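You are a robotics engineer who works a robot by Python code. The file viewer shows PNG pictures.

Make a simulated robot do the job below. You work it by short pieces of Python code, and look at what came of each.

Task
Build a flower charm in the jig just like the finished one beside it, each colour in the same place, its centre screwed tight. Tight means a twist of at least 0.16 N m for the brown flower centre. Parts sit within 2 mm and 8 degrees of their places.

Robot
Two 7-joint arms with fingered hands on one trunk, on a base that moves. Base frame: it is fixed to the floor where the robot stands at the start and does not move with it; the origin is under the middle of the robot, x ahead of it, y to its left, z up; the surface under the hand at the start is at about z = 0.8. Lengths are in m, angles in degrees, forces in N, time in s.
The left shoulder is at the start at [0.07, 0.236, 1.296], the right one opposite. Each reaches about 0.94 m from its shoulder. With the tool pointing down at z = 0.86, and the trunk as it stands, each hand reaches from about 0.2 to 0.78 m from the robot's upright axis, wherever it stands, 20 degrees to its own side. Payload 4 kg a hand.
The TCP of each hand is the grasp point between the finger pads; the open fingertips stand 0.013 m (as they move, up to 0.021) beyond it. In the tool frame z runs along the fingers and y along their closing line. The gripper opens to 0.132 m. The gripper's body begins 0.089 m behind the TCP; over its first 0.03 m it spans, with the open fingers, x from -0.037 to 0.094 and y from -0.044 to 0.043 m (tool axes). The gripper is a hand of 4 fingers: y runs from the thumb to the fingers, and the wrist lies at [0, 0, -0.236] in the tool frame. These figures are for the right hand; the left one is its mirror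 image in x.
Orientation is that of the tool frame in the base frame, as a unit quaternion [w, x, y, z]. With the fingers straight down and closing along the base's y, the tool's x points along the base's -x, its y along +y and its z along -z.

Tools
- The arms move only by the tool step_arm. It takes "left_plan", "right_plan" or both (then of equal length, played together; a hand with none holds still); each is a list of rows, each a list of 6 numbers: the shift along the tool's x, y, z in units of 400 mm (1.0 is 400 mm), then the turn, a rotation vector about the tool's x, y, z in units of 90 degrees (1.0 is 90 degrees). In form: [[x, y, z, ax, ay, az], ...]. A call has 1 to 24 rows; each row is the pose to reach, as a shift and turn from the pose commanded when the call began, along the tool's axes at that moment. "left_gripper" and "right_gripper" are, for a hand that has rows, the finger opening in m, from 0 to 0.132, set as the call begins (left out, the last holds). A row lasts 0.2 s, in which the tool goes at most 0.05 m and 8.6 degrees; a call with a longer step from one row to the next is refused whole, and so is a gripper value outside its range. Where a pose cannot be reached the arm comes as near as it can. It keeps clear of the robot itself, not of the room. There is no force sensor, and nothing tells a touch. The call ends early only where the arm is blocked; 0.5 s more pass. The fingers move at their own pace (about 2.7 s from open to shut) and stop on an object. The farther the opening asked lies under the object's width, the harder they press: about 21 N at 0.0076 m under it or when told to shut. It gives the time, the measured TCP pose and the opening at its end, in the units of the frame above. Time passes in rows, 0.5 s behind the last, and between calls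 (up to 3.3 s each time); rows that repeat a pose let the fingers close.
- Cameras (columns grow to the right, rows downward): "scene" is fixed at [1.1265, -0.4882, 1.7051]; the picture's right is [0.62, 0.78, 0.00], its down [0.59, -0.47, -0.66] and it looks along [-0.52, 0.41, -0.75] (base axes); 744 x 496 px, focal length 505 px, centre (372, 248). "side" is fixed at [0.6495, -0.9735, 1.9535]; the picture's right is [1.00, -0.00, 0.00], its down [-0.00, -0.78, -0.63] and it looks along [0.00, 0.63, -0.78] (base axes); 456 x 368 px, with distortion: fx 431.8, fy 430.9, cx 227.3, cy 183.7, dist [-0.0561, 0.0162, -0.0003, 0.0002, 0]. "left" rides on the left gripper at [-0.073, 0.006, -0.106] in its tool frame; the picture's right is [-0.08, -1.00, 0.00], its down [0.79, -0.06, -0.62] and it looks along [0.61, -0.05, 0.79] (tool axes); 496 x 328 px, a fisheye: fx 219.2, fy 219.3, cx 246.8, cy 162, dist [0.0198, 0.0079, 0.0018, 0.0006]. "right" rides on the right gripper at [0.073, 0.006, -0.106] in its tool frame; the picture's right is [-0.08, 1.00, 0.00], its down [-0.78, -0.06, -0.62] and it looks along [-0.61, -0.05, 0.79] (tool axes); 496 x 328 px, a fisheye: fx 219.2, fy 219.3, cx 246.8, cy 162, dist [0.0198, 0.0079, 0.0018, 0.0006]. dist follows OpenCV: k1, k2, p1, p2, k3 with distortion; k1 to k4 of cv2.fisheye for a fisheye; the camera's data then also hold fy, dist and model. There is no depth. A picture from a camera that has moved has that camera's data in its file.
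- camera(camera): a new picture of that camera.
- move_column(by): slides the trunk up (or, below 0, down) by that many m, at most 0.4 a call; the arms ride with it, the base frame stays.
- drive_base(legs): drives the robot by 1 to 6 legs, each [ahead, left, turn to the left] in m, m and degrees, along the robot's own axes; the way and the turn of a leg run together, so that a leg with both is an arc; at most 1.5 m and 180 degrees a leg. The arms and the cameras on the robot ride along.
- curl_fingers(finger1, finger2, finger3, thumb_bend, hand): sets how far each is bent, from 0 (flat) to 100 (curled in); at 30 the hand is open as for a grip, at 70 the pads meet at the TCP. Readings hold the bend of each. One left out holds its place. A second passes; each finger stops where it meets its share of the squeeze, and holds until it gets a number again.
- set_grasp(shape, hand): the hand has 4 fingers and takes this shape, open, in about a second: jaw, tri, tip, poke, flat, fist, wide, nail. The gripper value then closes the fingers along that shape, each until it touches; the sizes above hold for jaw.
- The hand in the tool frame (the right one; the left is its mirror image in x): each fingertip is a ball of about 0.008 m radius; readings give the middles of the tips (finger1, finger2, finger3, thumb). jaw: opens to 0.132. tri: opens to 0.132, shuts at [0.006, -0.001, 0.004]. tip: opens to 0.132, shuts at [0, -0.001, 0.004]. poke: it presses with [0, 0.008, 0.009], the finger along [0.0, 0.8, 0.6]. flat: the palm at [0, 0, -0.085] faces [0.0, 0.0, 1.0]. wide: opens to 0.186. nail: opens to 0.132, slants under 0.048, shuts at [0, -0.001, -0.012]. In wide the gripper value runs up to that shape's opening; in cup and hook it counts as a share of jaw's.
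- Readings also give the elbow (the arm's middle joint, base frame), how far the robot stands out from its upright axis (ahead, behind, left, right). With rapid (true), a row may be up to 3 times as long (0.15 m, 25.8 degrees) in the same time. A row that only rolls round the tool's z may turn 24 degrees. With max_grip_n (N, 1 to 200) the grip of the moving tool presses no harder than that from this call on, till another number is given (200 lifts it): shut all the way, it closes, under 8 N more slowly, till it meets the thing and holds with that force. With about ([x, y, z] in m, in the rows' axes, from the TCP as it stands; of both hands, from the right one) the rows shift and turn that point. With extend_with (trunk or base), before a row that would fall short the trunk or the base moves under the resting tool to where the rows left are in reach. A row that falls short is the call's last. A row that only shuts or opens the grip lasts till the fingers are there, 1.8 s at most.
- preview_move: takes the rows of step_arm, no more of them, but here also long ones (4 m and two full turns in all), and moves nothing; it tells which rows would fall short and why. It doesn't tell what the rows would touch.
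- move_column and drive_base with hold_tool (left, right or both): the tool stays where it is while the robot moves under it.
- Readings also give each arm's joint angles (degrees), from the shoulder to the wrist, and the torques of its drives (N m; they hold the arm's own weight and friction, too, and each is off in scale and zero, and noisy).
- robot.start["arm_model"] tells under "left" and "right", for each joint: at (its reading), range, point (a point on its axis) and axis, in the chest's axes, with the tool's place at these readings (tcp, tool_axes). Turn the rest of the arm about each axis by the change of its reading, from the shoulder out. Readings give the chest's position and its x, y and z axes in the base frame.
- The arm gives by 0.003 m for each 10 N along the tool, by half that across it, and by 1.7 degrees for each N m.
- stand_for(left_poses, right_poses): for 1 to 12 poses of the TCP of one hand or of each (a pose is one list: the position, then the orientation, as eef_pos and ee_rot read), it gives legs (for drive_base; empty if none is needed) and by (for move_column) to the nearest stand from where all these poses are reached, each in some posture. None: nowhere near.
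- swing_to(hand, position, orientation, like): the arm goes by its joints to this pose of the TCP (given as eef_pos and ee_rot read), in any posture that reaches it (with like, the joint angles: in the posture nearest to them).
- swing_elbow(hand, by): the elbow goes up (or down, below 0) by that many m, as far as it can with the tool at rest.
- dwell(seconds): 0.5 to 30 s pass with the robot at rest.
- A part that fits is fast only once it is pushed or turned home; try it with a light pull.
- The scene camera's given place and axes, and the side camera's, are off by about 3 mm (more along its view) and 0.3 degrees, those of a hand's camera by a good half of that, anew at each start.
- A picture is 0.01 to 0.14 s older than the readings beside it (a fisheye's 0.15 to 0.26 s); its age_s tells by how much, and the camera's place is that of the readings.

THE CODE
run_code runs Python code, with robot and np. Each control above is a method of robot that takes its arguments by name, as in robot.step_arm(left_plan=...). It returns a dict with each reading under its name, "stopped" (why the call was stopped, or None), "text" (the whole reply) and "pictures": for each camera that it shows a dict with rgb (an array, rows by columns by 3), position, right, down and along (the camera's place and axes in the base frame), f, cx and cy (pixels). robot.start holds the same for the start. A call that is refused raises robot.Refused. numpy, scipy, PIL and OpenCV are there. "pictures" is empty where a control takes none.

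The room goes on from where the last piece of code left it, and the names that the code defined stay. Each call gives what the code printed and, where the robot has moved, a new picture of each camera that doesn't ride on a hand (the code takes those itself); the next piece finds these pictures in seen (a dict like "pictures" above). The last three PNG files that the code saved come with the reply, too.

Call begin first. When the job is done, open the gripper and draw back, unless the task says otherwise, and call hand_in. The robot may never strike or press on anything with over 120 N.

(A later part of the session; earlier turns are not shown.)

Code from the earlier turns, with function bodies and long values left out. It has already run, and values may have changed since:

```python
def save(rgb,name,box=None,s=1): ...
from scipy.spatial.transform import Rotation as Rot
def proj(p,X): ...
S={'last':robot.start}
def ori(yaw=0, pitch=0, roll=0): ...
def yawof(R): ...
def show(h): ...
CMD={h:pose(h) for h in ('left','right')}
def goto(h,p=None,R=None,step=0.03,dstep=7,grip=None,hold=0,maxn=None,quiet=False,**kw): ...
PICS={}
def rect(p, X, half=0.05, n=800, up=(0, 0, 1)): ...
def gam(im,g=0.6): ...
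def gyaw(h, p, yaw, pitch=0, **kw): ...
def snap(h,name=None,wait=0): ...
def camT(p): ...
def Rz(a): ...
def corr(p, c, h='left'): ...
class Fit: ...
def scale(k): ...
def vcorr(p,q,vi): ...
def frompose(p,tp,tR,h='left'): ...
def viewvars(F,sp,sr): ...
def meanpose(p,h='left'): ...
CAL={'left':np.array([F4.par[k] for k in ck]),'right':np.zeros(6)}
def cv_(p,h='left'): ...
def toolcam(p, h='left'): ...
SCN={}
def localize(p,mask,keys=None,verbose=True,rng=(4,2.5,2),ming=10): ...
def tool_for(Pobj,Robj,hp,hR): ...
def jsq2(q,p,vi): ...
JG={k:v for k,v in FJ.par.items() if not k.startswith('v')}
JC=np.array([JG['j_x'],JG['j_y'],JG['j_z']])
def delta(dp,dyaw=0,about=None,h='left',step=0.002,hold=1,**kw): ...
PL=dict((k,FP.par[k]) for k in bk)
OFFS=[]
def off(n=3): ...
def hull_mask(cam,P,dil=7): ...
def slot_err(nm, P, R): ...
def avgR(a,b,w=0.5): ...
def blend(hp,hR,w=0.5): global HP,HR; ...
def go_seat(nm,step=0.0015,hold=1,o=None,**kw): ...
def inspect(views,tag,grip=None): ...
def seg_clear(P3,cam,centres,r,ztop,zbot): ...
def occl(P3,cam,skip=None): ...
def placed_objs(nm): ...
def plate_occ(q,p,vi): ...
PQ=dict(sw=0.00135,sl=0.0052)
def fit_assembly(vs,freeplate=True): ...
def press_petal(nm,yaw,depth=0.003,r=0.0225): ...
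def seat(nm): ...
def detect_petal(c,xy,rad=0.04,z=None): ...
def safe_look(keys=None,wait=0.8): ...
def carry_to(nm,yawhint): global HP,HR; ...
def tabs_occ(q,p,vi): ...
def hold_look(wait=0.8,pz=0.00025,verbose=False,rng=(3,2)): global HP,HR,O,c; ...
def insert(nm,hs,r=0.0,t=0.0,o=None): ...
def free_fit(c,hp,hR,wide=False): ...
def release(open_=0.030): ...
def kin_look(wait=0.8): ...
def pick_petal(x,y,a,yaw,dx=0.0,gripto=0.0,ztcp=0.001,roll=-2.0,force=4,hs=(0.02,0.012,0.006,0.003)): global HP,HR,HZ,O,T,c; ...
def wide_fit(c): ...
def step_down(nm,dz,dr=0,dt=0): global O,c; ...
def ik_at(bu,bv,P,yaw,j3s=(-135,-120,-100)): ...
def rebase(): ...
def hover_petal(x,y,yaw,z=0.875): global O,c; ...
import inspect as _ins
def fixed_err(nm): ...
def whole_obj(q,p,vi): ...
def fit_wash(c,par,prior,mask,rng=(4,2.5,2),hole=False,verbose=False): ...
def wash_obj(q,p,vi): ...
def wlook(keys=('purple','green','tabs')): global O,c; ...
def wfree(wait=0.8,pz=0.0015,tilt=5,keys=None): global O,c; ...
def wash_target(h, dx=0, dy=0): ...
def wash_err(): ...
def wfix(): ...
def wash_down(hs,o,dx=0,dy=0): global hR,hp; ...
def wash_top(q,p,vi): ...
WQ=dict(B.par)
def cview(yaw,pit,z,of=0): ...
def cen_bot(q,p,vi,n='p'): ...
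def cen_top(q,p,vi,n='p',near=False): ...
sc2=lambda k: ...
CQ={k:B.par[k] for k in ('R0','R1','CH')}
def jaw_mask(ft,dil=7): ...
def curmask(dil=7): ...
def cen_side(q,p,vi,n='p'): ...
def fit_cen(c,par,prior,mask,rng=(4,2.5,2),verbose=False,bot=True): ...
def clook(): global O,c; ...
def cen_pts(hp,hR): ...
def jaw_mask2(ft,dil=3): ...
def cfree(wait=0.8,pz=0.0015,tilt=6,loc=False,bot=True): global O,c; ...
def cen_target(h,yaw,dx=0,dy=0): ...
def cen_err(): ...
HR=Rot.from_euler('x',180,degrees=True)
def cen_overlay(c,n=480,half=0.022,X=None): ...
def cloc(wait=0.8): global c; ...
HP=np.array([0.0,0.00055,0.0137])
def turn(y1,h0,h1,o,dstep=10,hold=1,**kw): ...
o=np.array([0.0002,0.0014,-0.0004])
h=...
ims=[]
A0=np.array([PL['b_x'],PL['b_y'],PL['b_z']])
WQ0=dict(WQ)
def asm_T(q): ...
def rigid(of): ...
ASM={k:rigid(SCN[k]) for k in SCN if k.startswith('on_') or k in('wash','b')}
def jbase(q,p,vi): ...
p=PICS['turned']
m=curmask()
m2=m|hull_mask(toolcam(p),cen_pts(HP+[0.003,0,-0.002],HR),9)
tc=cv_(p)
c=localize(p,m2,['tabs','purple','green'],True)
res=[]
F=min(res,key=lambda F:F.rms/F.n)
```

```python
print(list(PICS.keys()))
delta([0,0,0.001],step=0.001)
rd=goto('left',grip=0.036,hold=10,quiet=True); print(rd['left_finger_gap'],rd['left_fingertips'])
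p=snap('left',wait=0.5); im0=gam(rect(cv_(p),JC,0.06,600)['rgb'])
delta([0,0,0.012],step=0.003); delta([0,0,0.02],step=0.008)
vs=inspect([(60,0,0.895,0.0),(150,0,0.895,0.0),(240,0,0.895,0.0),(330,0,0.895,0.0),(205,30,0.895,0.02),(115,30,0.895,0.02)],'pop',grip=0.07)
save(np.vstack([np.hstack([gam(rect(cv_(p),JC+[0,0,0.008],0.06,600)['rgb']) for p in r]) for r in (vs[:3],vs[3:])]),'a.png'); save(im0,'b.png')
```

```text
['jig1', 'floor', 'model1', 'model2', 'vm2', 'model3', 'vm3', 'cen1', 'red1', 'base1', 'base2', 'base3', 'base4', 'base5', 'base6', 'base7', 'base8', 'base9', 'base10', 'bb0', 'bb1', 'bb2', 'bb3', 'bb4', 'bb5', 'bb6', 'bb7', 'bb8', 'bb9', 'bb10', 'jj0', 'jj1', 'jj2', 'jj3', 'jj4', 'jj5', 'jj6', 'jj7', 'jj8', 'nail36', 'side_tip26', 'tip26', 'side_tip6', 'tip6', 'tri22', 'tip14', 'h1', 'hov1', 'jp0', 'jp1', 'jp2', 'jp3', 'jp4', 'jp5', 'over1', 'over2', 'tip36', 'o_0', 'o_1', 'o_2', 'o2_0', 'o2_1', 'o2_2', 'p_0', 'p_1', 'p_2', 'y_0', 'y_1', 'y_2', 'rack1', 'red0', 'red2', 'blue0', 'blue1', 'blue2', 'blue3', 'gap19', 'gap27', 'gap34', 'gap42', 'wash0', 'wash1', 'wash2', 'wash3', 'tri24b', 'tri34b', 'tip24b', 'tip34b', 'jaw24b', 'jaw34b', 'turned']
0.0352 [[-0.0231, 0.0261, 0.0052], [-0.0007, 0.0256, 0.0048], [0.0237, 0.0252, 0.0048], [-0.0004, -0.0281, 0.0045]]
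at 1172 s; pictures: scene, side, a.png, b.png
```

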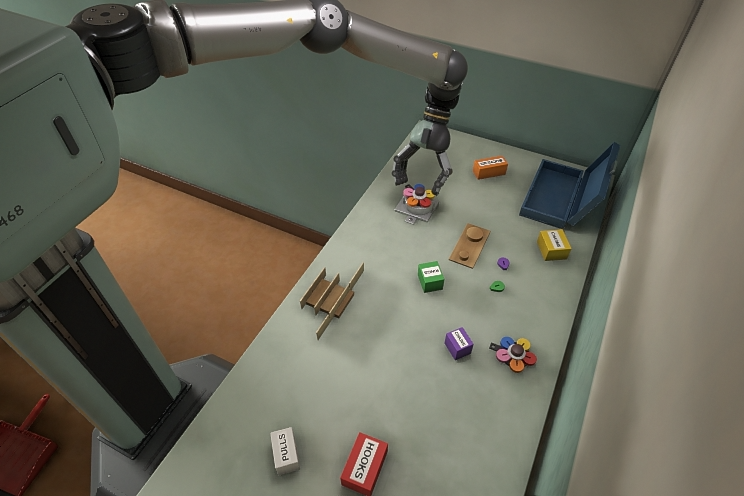

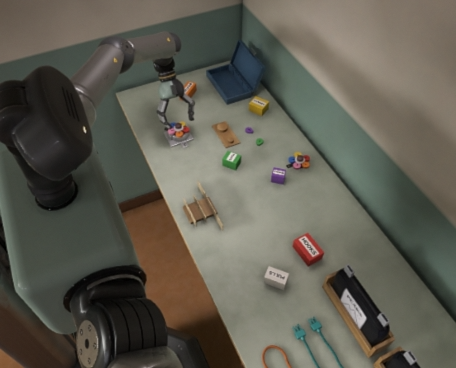

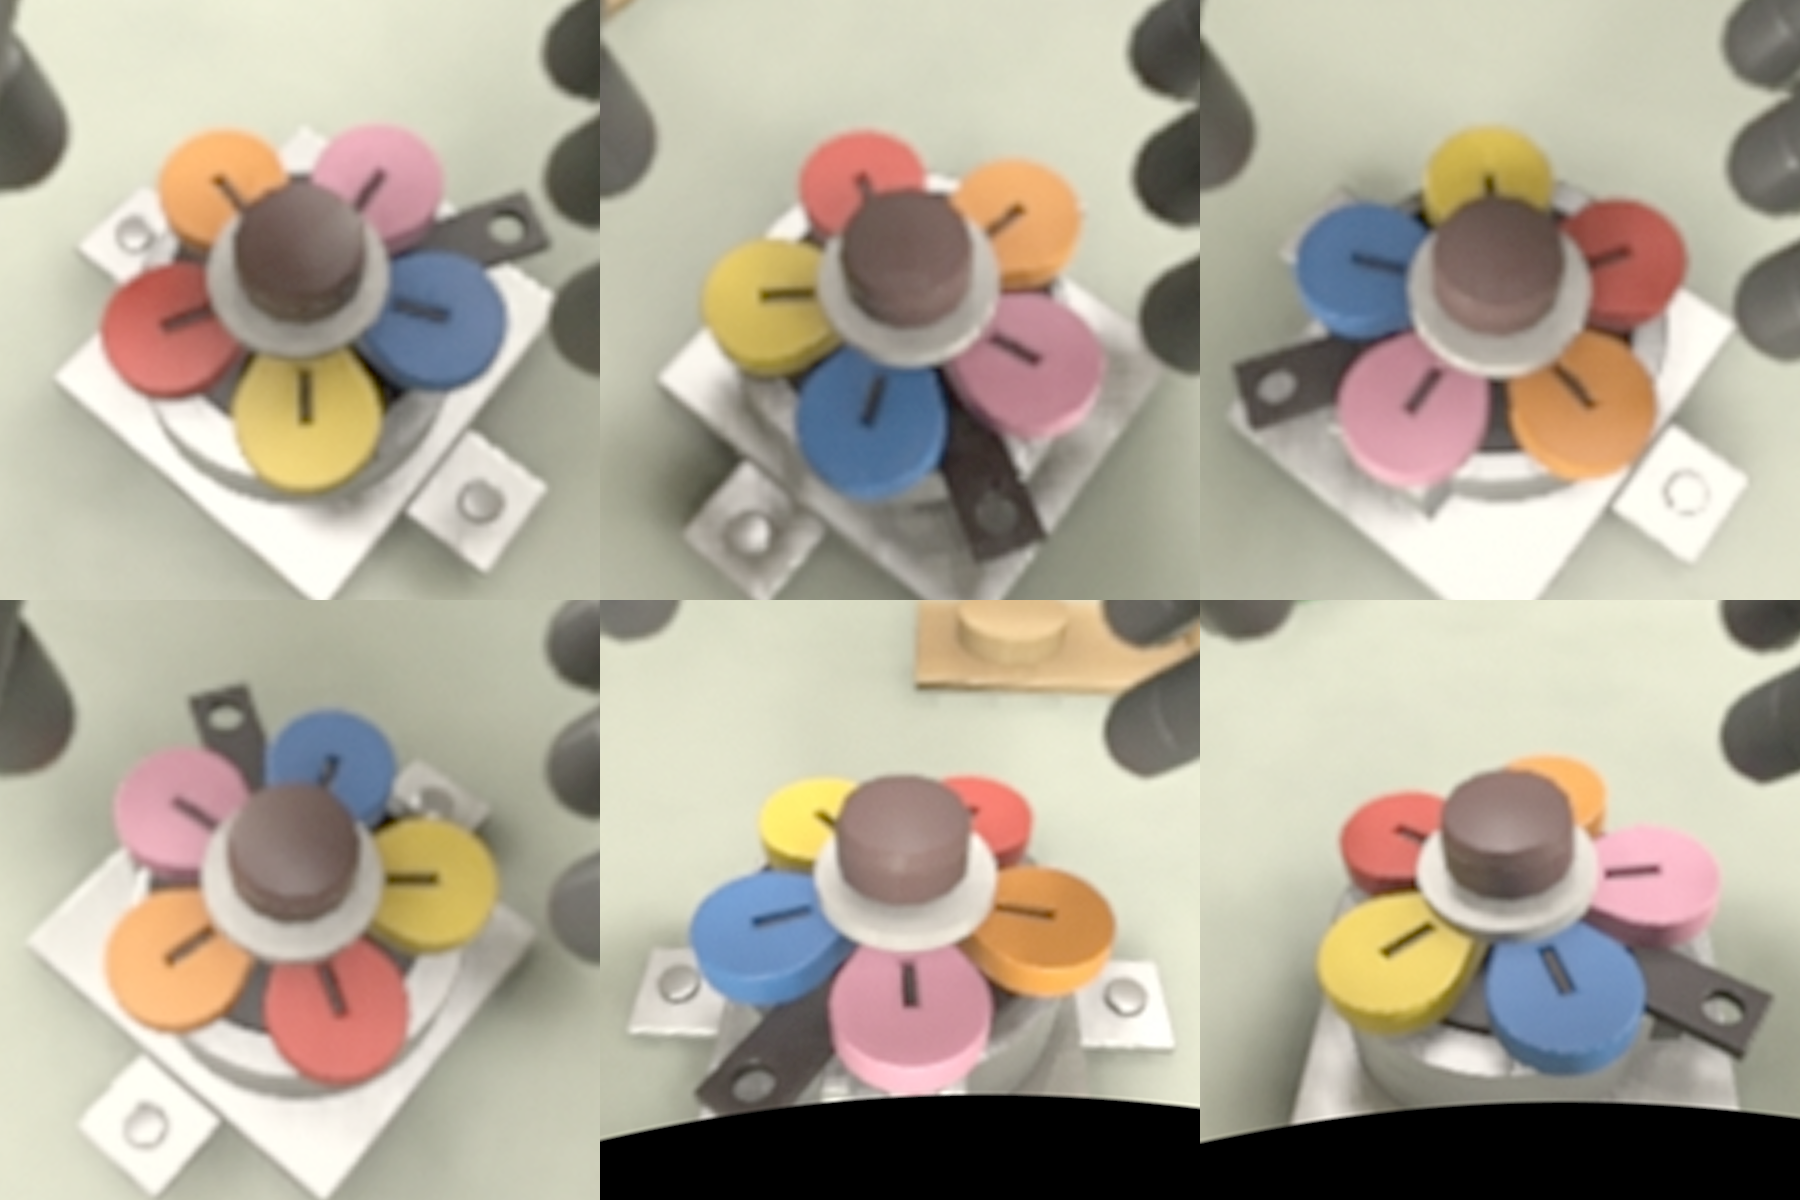

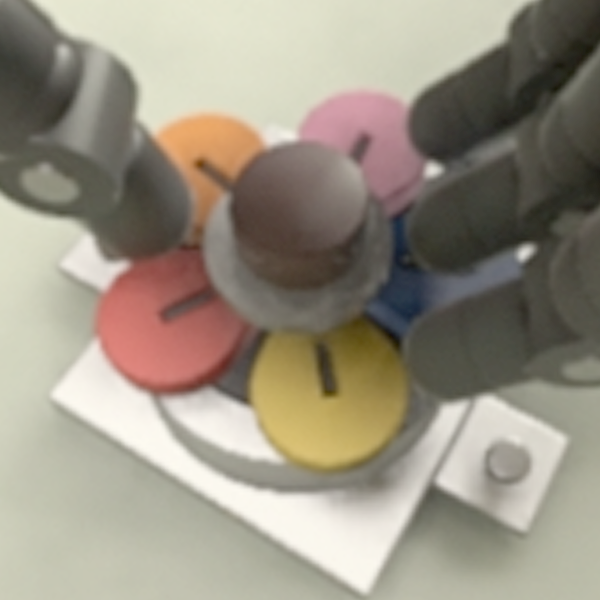

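```python
def nut_q(q): 
    return dict(CQ,p_x=WQ0['W_x']+q.get('N_x',0),p_y=WQ0['W_y']+q.get('N_y',0),p_z=WQ0['W_z']+q['N_z'],p_a=0,p_rx=q.get('N_rx',0),p_ry=q.get('N_ry',0))
def nut_occ(of):
    def f(q,p,vi):
        o=of(q,p,vi); ok=seg_clear(o[0],p['position'],[A0],0.0135,WQ0['W_z']+0.0125+q.get('N_z',0),WQ0['W_z'])
        return o[:4]+((o[4]&ok) if len(o)>4 else ok,)
    return f
ASM={k:rigid(nut_occ(SCN[k])) for k in SCN if k.startswith('on_') or k in('wash','b')}
ASM['nt']=rigid(lambda q,p,vi:cen_top(nut_q(q),p,vi,near=True)); ASM['nb']=rigid(lambda q,p,vi:cen_bot(nut_q(q),p,vi)); ASM['ns']=rigid(lambda q,p,vi:cen_side(nut_q(q),p,vi))
def fit_rigid(vs,q0,rs=((6,2),(4,1),(3,0.5),(2,0.3),(1.6,0.3)),nutfree=('N_z',),prior=None,keys=None,mask=None,verbose=True):
    ob={k:ASM[k] for k in (keys or ASM)}; ob.update({k:SCN[k] for k in ('tabs','purple','green')})
    F=Fit(q0,scale,ob,[cv_(p) for p in vs],lambda q,vi,p:vcorr(p,q,vi),prior or dict(N_z=0.002)); vk=viewvars(F,0.0007,0.06)
    fr=['A_x','A_y','A_z','A_a','A_rx','A_ry']+list(nutfree)
    for r_,fs in rs: F.measure(r_,vs[0]['m'] if mask is None else mask,10,0.35); F.solve(fr+vk,fs,4)
    if verbose: print('rms %.2f n %d'%(F.rms,F.n),' '.join('%s=%.2f(%.2f)'%(k,F.par[k]*(1000 if scale(k)==0.001 else 1),F.sd[k]*(1000 if scale(k)==0.001 else 1)) for k in fr))
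    return F
F=fit_rigid(vs,dict(A_x=-0.002,A_y=-0.001,A_z=0.004,A_a=-31,A_rx=1,A_ry=6,N_z=0.0005,N_x=0,N_y=0,N_rx=0,N_ry=0),nutfree=('N_z','N_x','N_y','N_rx','N_ry'))
AQ={k:v for k,v in F.par.items() if k[:2] in('A_','N_')}
save(np.vstack([np.hstack([F.draw(i,JC+[0,0,0.012],0.045,600) for i in r]) for r in ((0,1,2),(3,4,5))]),'a.png')
save(np.vstack([np.hstack([gam(rect(cv_(PICS['jj%d'%i]),JC,0.055,600)['rgb'],0.9) for i in r]) for r in ((0,1,2),(3,4,5),(6,7,8))]),'b.png')
```

```text
rms 0.32 n 2149 A_x=-1.54(0.07) A_y=-1.03(0.06) A_z=1.53(0.12) A_a=-31.00(0.04) A_rx=-0.53(0.07) A_ry=3.30(0.07) N_z=2.82(0.05) N_x=-0.32(0.06) N_y=0.05(0.06) N_rx=-0.22(0.59) N_ry=0.34(0.58)
at 1172 s; pictures: a.png, b.png
```

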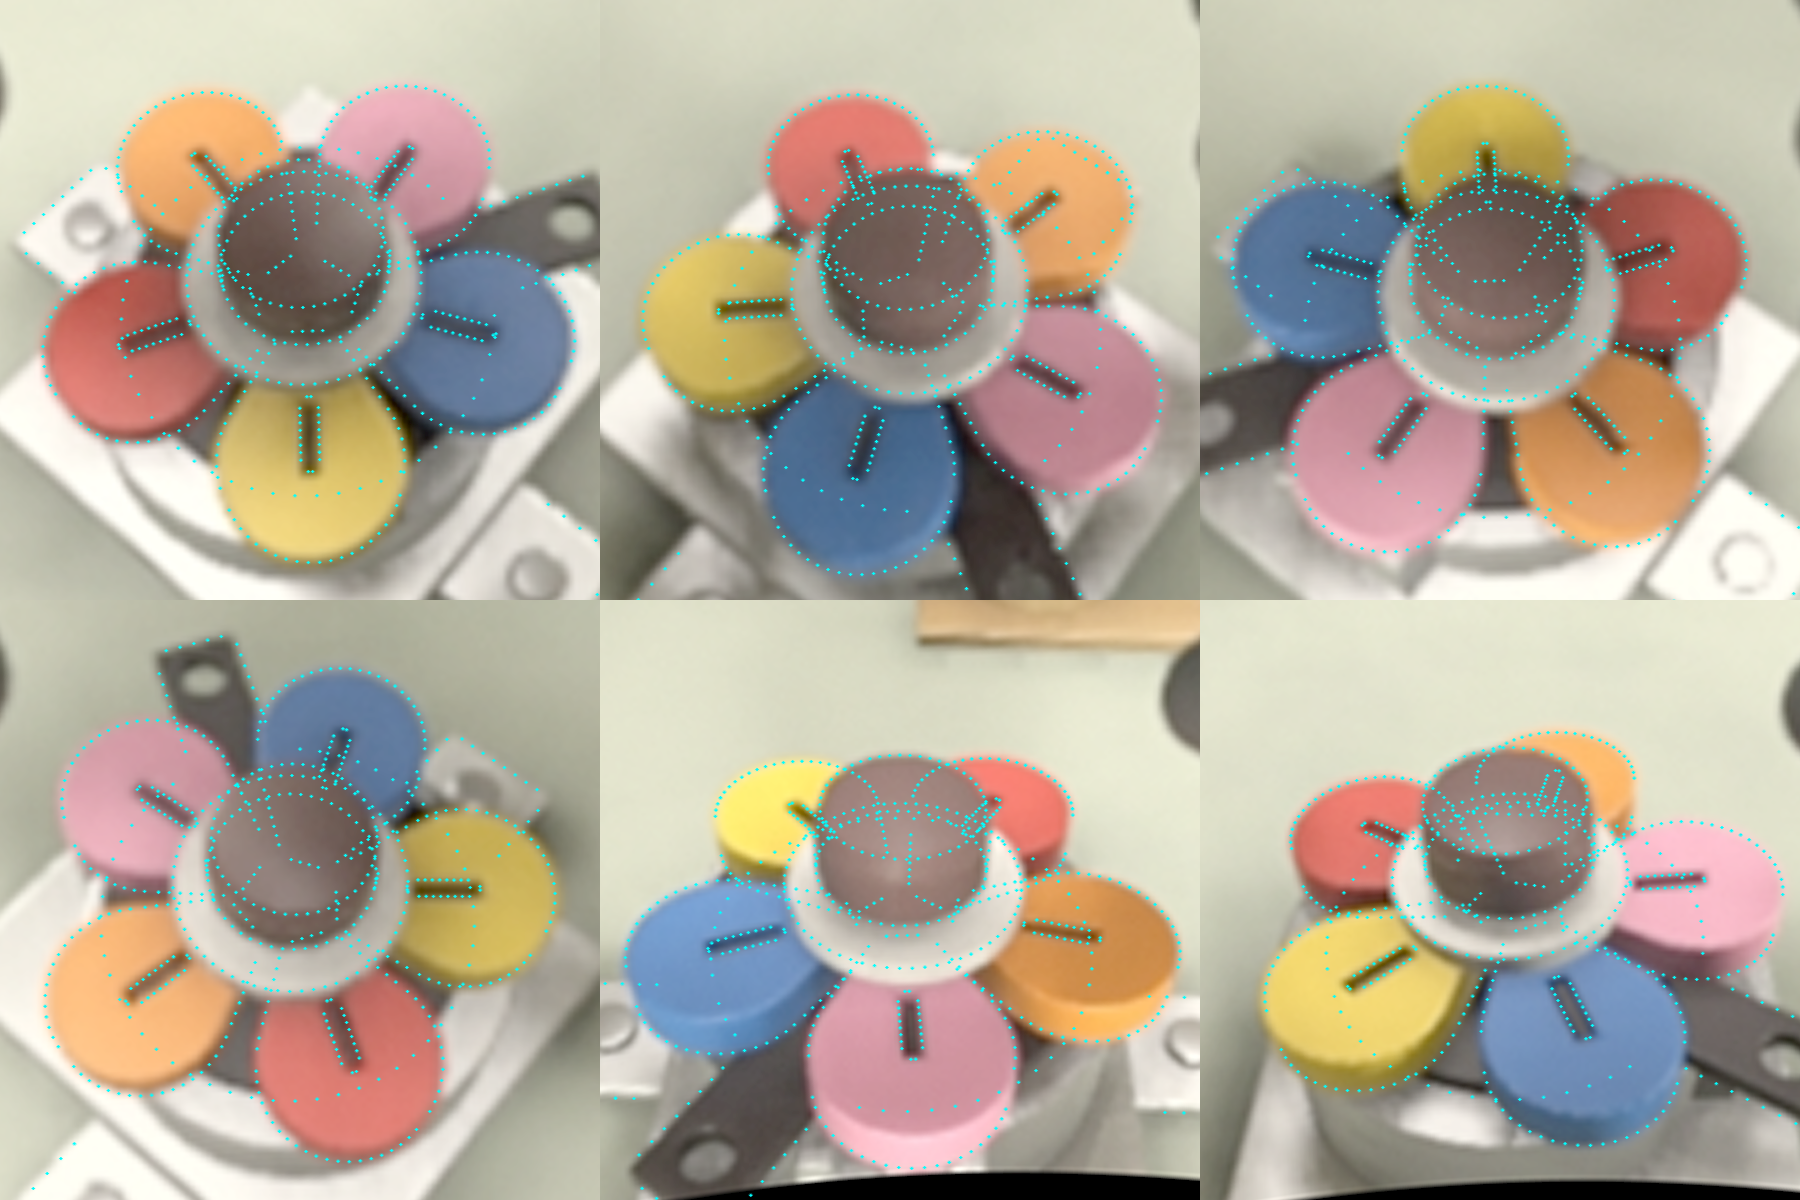

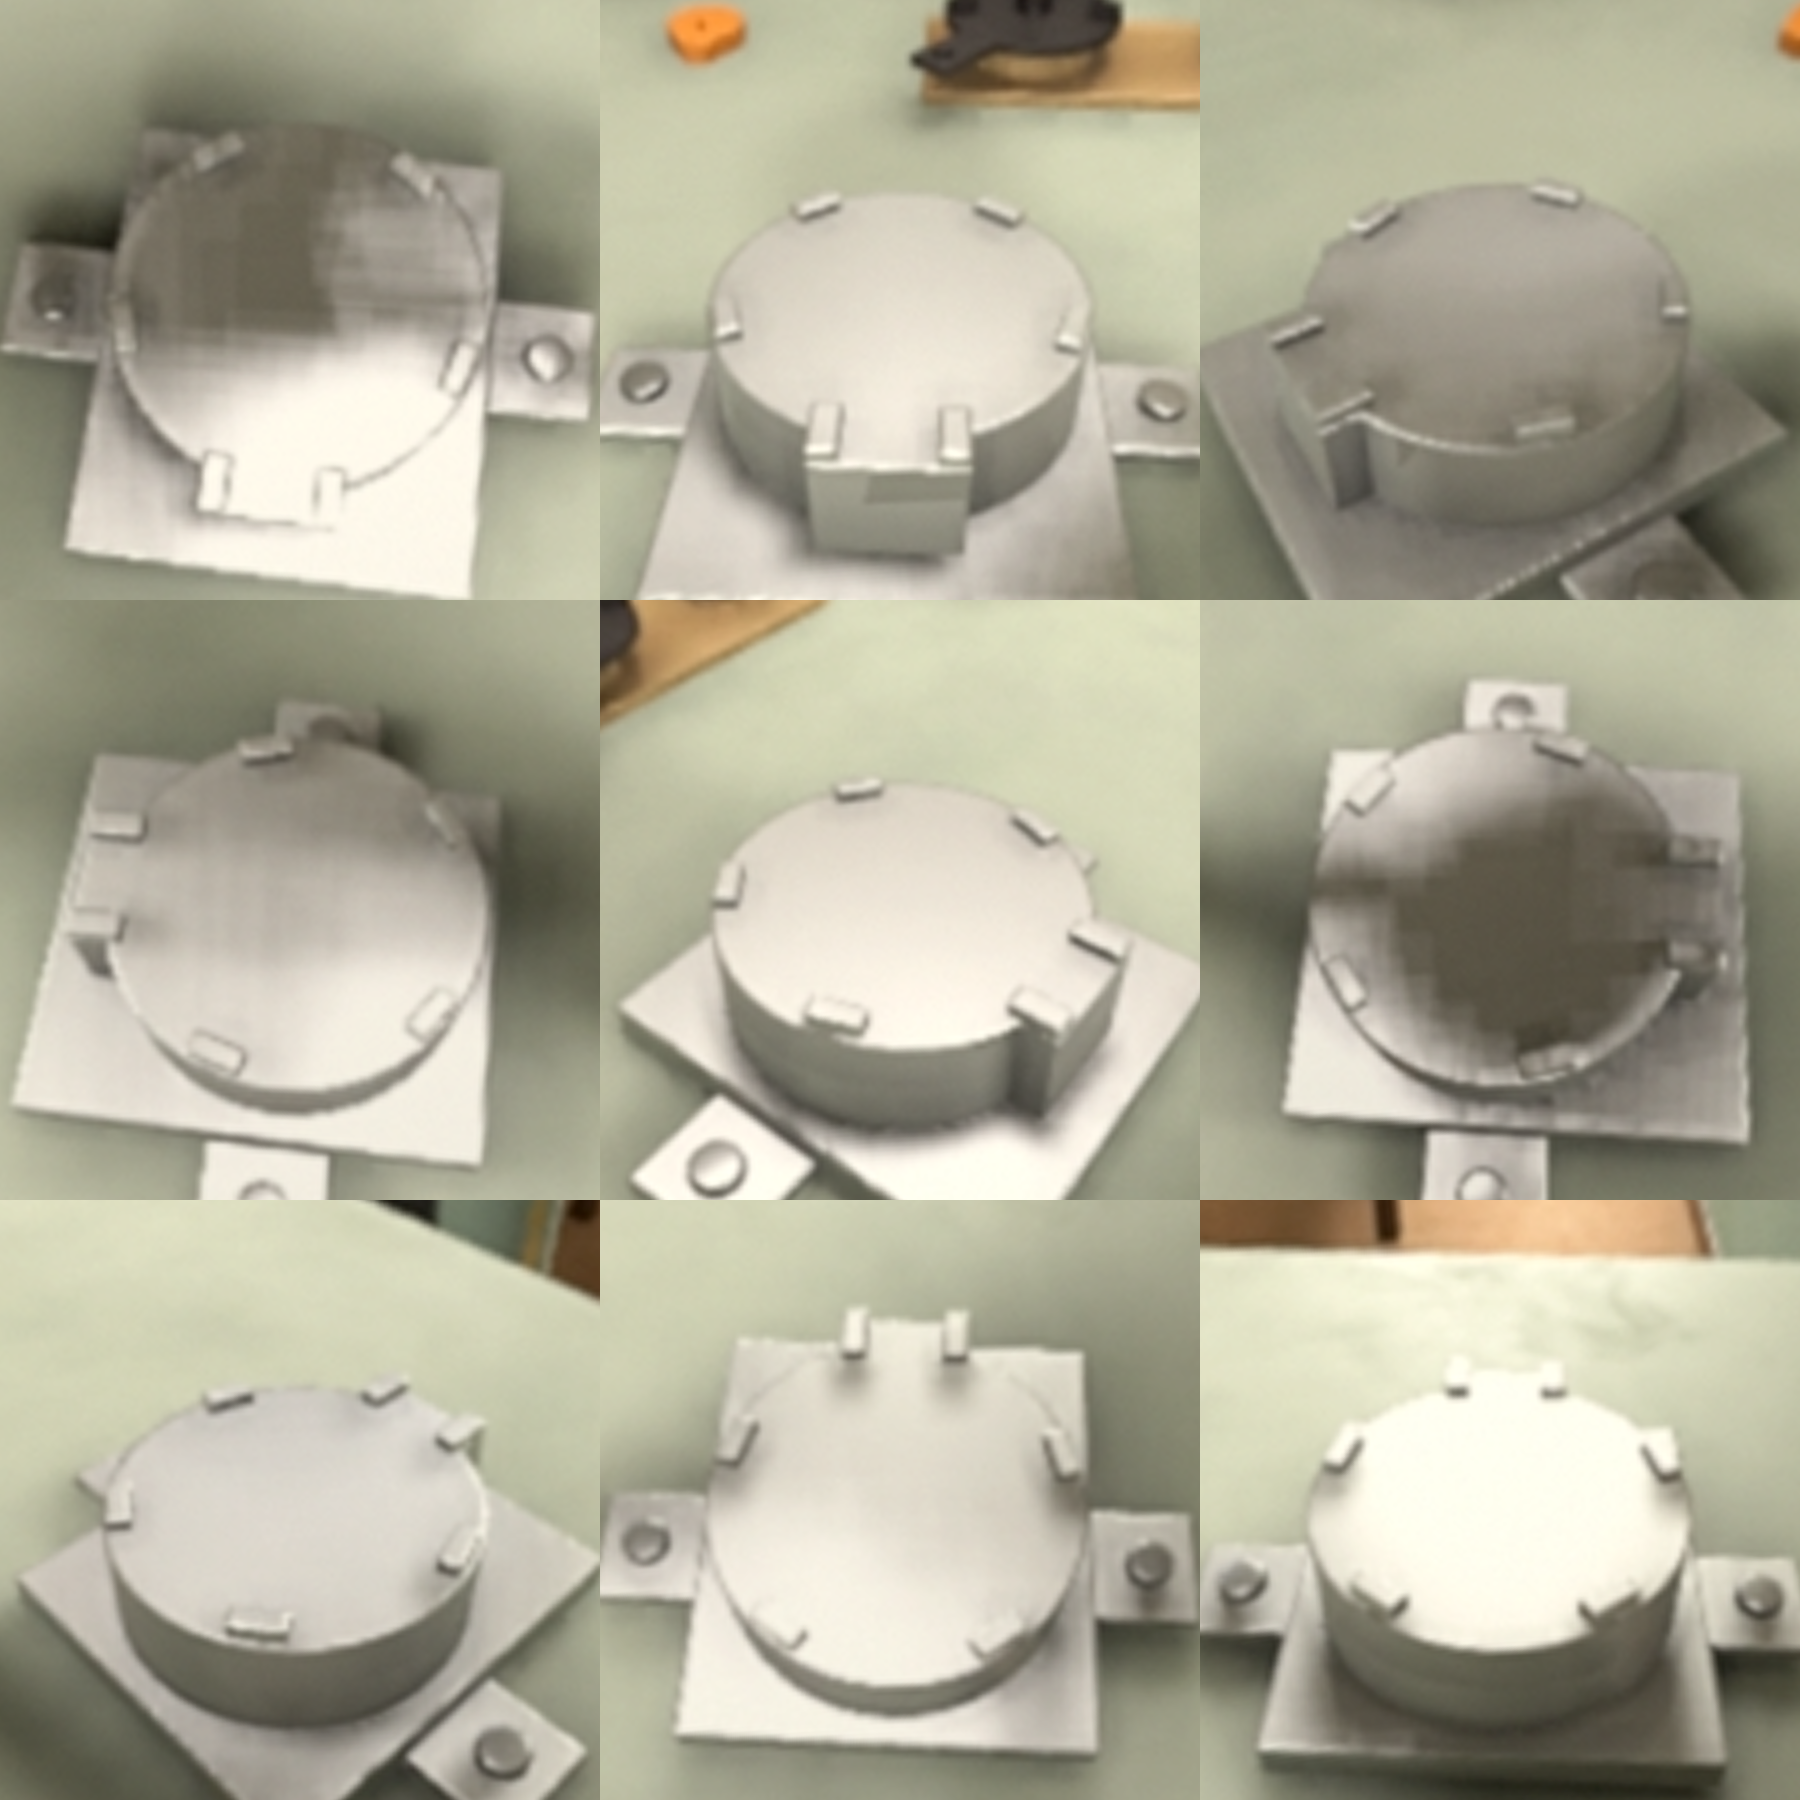

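```python
AQ.update(N_rx=0,N_ry=0,N_x=-0.0001,N_y=0.0)
def nut_pose(q=None):
    q=q or AQ; P,R=asm_T(q); nq=nut_q(q); return P+R.apply(np.array([nq['p_x'],nq['p_y'],nq['p_z']])-A0),R
def aloc(wait=0.8,q=None,keys=None,rng=(4,2.5,2)):
    # camera pose from the flower (pose AQ) and the fixed landmarks
    global c
    q=q or AQ; p=snap('left',wait=wait); m=curmask()
    ob={k:(lambda qq,pp,vi,k=k:ASM[k](q,pp,vi)) for k in (keys or ASM)}; ob.update({k:SCN[k] for k in ('tabs','purple','green')})
    v=cv_(p); L=Fit({},scale,ob,[v],lambda qq,vi,pp:vcorr(pp,qq,vi)); vk=viewvars(L,0.0008,0.07)
    for r_,fs in zip(rng,(1,0.4,0.3)): L.measure(r_,m,10); L.solve(vk,fs,5)
    c=L.camf(L.par,0,v); cp,cR=camT(c); op,oR=camT(toolcam(p)); tR=cR*oR.inv(); tp=cp-tR.apply(op); c['tool']=(tp,tR); c['L']=L; c['mask']=m; c['pic']=p
    OFFS.append(tp-CMD['left'][0]); hp=tR.inv().apply(nut_pose(q)[0]-tp)
    print('nut in tool',np.round(hp*1000,2),'off',np.round(OFFS[-1]*1000,1),'L %.2f/%d'%(L.rms,L.n),'tq',S['last']['left_joint torques']); return hp
Pn,Rn=nut_pose(); print(Pn)
Rtilt=Rot.from_rotvec([AQ['A_rx'],AQ['A_ry'],0],degrees=True); GY=264; Rt=Rtilt*ori(GY); NT=np.array([0,0.0,0.0119])
gyaw('left',(Pn[0],Pn[1],0.905),150,0,quiet=True); gyaw('left',(Pn[0],Pn[1],0.895),GY,0,quiet=True,grip=0.038)
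OFF=np.array([-0.0002,0.0013,-0.0005]); OFFS.clear(); ims=[]
for h in (0.02,0.008,0.003):
    goto('left',Pn-Rt.apply(NT+[0,0,h])-(off(3) if OFFS else OFF),Rt,step=0.005,hold=1,quiet=True); hp=aloc(); ims.append(c['L'].draw(0,JC+[0,0,0.015],0.05,600))
save(np.hstack(ims),'a.png')
```

```text
[0.4721 0.1797 0.851 ]
nut in tool [ 0.04 -0.18 32.13] off [ 0.   1.2 -0.3] L 0.43/289 tq [13.84, 2.42, 6.22, -1.2, -0.14, 0.05, -0.18]
nut in tool [-0.03  0.49 19.07] off [-0.4  1.2 -1.1] L 0.42/269 tq [14.34, 2.34, 5.88, -1.52, -0.18, -0.01, -0.18]
nut in tool [-0.08  0.04 15.14] off [-0.2  1.3 -0.4] L 0.45/253 tq [14.55, 3.33, 5.77, -0.94, -0.14, -0.05, -0.17]
at 1183 s; pictures: scene, side, a.png
```

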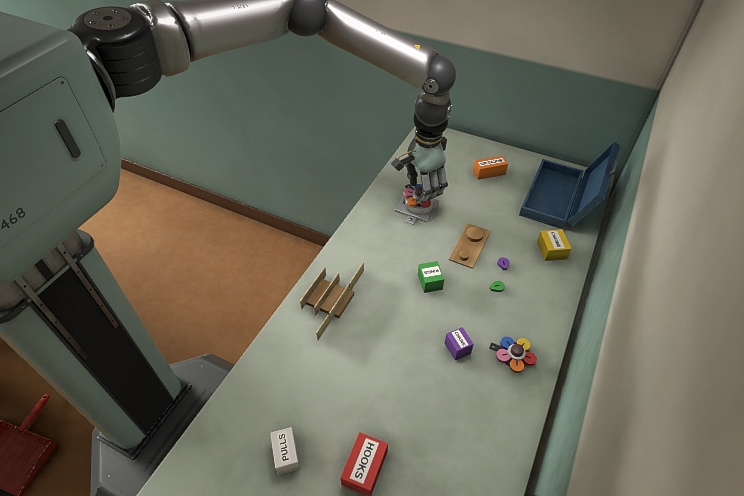

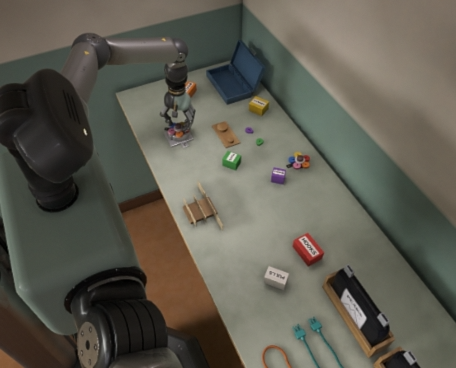

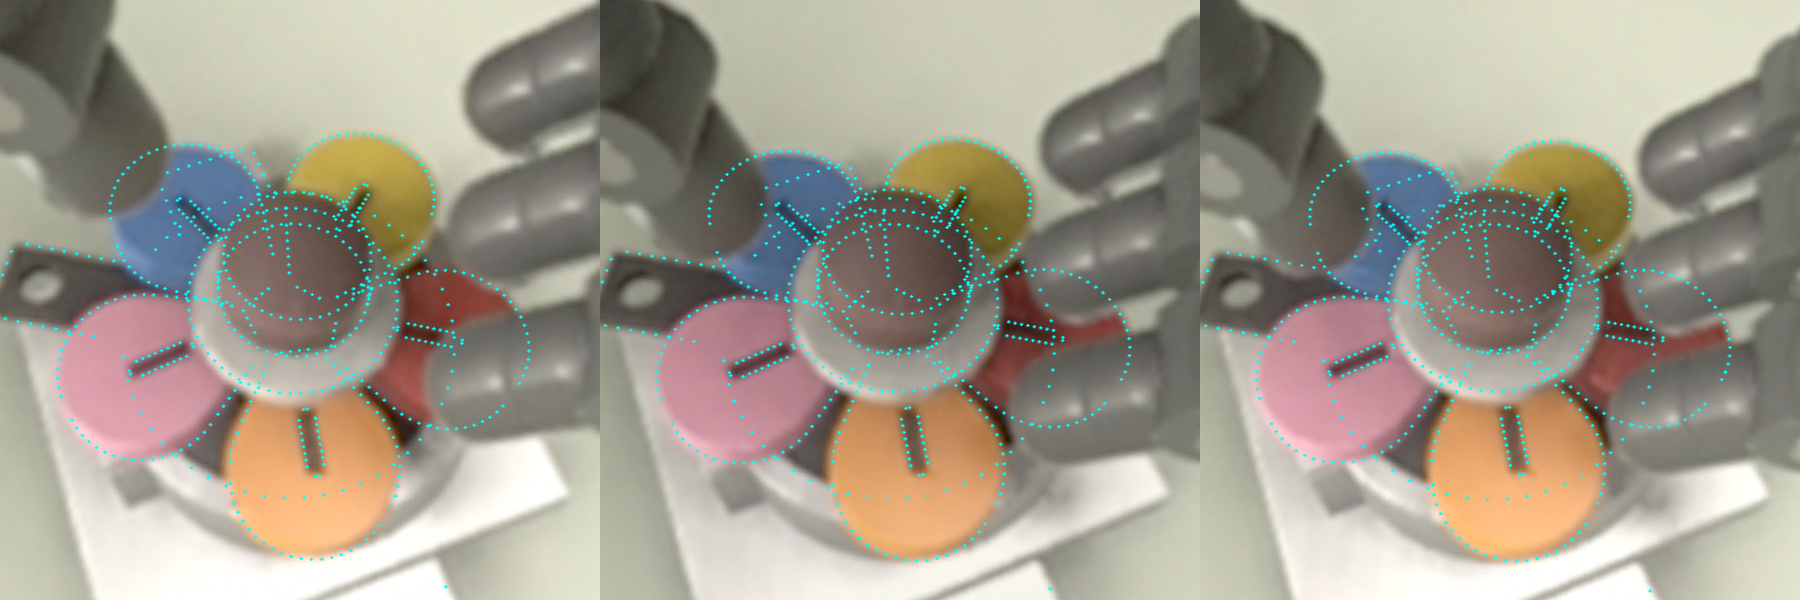

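```python
cmd=Pn-Rt.apply(NT)-off(3)
for i in range(6):
    goto('left',cmd,Rt,step=0.002,hold=1,quiet=True); hp=aloc(); e=hp-NT
    if abs(e[0])<0.0003 and abs(e[1])<0.0008 and abs(e[2])<0.0006: break
    cmd=cmd+Rt.apply(e)*0.6+np.random.randn(3)*0.0001
rd=goto('left',grip=0.0,maxn=10,hold=10,quiet=True); print(rd['left_finger_gap'],rd['left_fingertips'],rd['left_bend'])
hp=aloc(); im0=c['L'].draw(0,JC+[0,0,0.015],0.055,600)
AH=[c['tool'][1].inv().apply(asm_T(AQ)[0]-c['tool'][0]),c['tool'][1].inv()*asm_T(AQ)[1]]
def q_from(P,R):
    up=R.apply([0,0,1]); rv=np.degrees(np.cross([0,0,1],up)); x=(Rot.from_rotvec(rv,degrees=True).inv()*R).apply([1,0,0]); d=P-A0
    return dict(AQ,A_x=d[0],A_y=d[1],A_z=d[2],A_a=np.degrees(np.arctan2(x[1],x[0])),A_rx=rv[0],A_ry=rv[1])
def afit(wait=0.8,q=None,pz=0.001,tilt=3,rs=((4,1),(3,0.5),(2,0.3),(1.6,0.3))):
    # jig landmarks give the camera; the flower is fitted as one body
    global c,F
    p=snap('left',wait=wait); m=curmask(); o=np.array([-0.0002,0.0013,-0.0005]); tp0,tR0=meanpose(p); tp=0.5*(tp0+CMD['left'][0]+o)
    if q is None: q=q_from(tp+tR0.apply(AH[0]),tR0*AH[1])
    ob=dict(ASM); ob.update({k:SCN[k] for k in ('tabs','purple','green')}); ob['sq']=jbase
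    v=corr(frompose(p,tp,tR0),CAL['left'])
    F=Fit(q,scale,ob,[v],lambda qq,vi,pp:vcorr(pp,qq,vi),dict(A_z=pz,A_rx=tilt,A_ry=tilt)); vk=viewvars(F,0.0006,0.06); fr=['A_x','A_y','A_z','A_a','A_rx','A_ry']
    for r_,fs in rs: F.measure(r_,m,10); F.solve(fr+vk,fs,4)
    c=F.camf(F.par,0,v); cp,cR=camT(c); op,oR=camT(toolcam(p)); tR=cR*oR.inv(); tp=cp-tR.apply(op); c['tool']=(tp,tR); c['mask']=m; c['pic']=p
    OFFS.append(tp-CMD['left'][0]); q={k:F.par[k] for k in AQ}
    print('flower xyz',np.round([q[k]*1000 for k in fr[:3]],2),'a,rx,ry',np.round([q[k] for k in fr[3:]],1),'nut in tool',np.round(tR.inv().apply(nut_pose(q)[0]-tp)*1000,2),'off',np.round(OFFS[-1]*1000,1),'%.2f/%d'%(F.rms,F.n),'tq',S['last']['left_joint torques']); return q
JG['occ']=0.041; JG['occz']=0.846
q=afit(); delta([0,0,0.003],step=0.001); q=afit(); im1=F.draw(0,JC+[0,0,0.015],0.055,600); print(S['last']['left_fingertips'])
save(np.hstack([im0,im1]),'a.png')
```

```text
nut in tool [ 0.06 -0.49 11.81] off [ 0.3  1.1 -0.7] L 0.50/232 tq [14.35, 4.08, 5.82, -1.33, -0.2, -0.03, -0.14]
0.0128 [[-0.0233, 0.0012, 0.0035], [0.0001, 0.0197, 0.0053], [0.0224, -0.003, 0.0028], [0.0004, -0.0174, 0.0017]] [73.0, 63.0, 74.0, 64.0]
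nut in tool [ 0.17  1.81 10.94] off [-2.1  1.2 -1.5] L 0.42/112 tq [14.87, 3.05, 5.65, -1.29, -0.18, 0.0, -0.19]
flower xyz [ 0.6  -1.61  2.18] a,rx,ry [-30.6  -0.2   4.3] nut in tool [ 0.    1.88 10.66] off [ 0.3  0.7 -1.1] 0.26/143 tq [14.83, 3.29, 5.72, -1.65, -0.2, 0.03, -0.14]
flower xyz [ 0.58 -2.18  4.76] a,rx,ry [-31.   -1.6   1.6] nut in tool [-0.52  1.56 10.76] off [-0.1  1.  -1.4] 0.22/148 tq [14.64, 2.78, 6.12, -1.36, -0.19, 0.02, -0.14]
[[-0.0233, 0.0012, 0.0035], [-0.0004, 0.0176, 0.0063], [0.0232, -0.0039, 0.0025], [-0.0003, -0.019, 0.003]]
at 1191 s; pictures: scene, side, a.png
```

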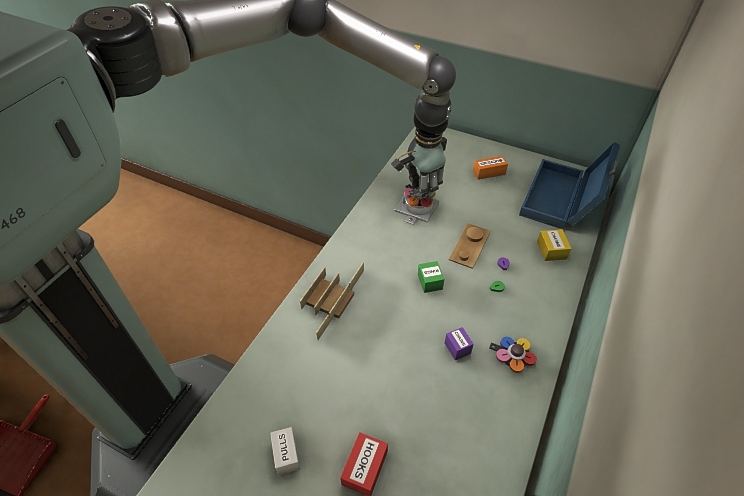

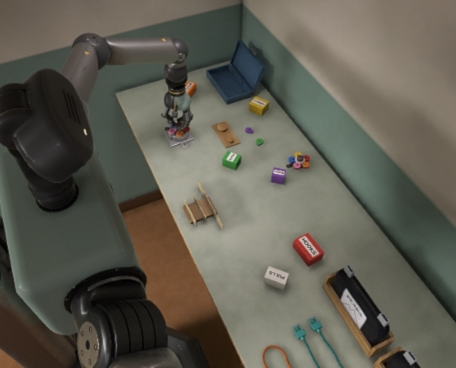

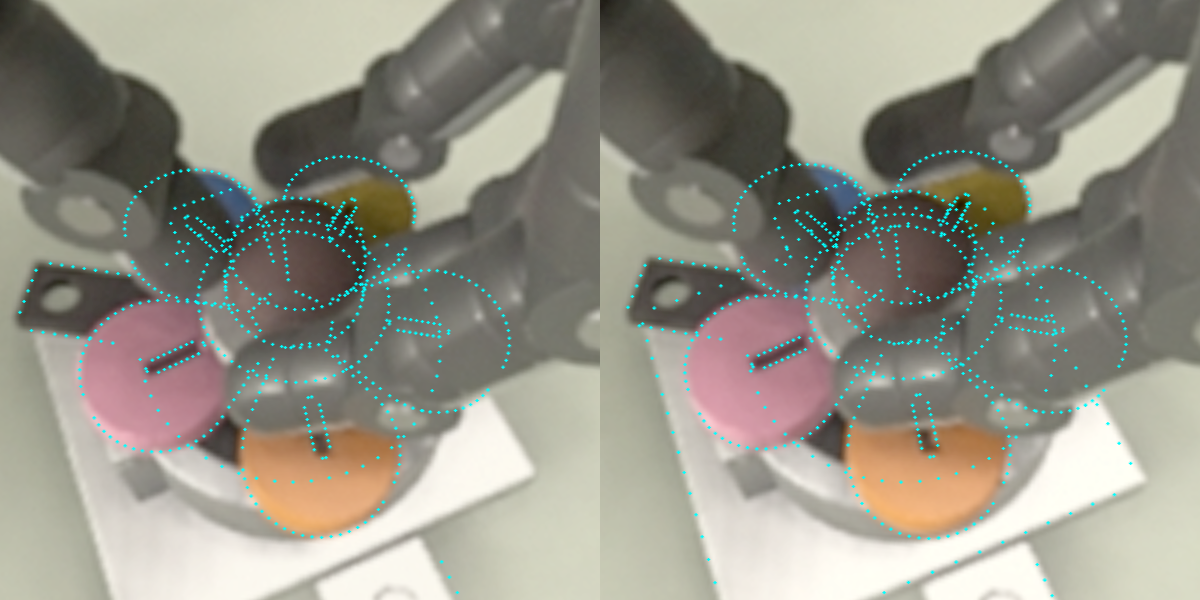

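```python
def set_AH(q,w=1.0):
    tp,tR=c['tool']; P,R=asm_T(q); AH[0]=AH[0]+(tR.inv().apply(P-tp)-AH[0])*w; AH[1]=avgR(AH[1],tR.inv()*R,w)
def go_asm(z,a=0.3,x=0.00015,y=0.0,o=None,step=0.0015,dstep=4):
    tp,tR=tool_for(A0+[x,y,z],Rz(a),AH[0],AH[1]); yy=yawof(tR); yy+=360*round((S['yaw_left']-yy)/360); S['yaw_left']=yy
    return goto('left',tp-(off(3) if o is None else o),tR,step=step,dstep=dstep,hold=1,quiet=True)
set_AH(q); ims=[]
go_asm(0.0065,a=-31); q=afit(); set_AH(q,0.6)
go_asm(0.0065); q=afit(); set_AH(q,0.6); ims.append(F.draw(0,JC+[0,0,0.01],0.06,700))
go_asm(0.0045); q=afit(); set_AH(q,0.5); ims.append(F.draw(0,JC+[0,0,0.01],0.06,700)); show('left')
save(np.hstack(ims),'a.png'); save(gam(rect(c,JC+[0,0,0.01],0.06,900)['rgb'],0.8),'b.png')
```

```text
flower xyz [0.46 1.31 6.23] a,rx,ry [-30.6   1.2  -0.4] nut in tool [ 0.07  1.15 11.59] off [-0.   1.3 -0.8] 0.29/153 tq [14.21, 2.82, 6.06, -1.29, -0.11, -0.04, -0.15]
flower xyz [-0.79  0.38  6.55] a,rx,ry [0.9 0.7 0.1] nut in tool [ 0.2   1.02 11.6 ] off [-0.4  1.  -0.7] 0.26/146 tq [14.38, 5.26, 6.0, -1.06, -0.12, -0.01, -0.13]
flower xyz [ 1.47 -1.25  5.01] a,rx,ry [-0.8 -0.6 -2. ] nut in tool [-0.64  1.34 10.93] off [ 0.   0.5 -1. ] 0.24/140 tq [14.58, 5.04, 6.06, -0.71, -0.16, 0.0, -0.2]
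left t 1196.8 p [0.4728 0.1801 0.8651] yaw -65.0 z-axis [-0.0275 -0.0133 -0.9995] gap 0.0102 J [79.0, 71.5, -101.0, 66.3, -70.6, 5.1, 85.5] elb [0.2715, 0.0081, 1.2785]
at 1197 s; pictures: scene, side, a.png, b.png
```

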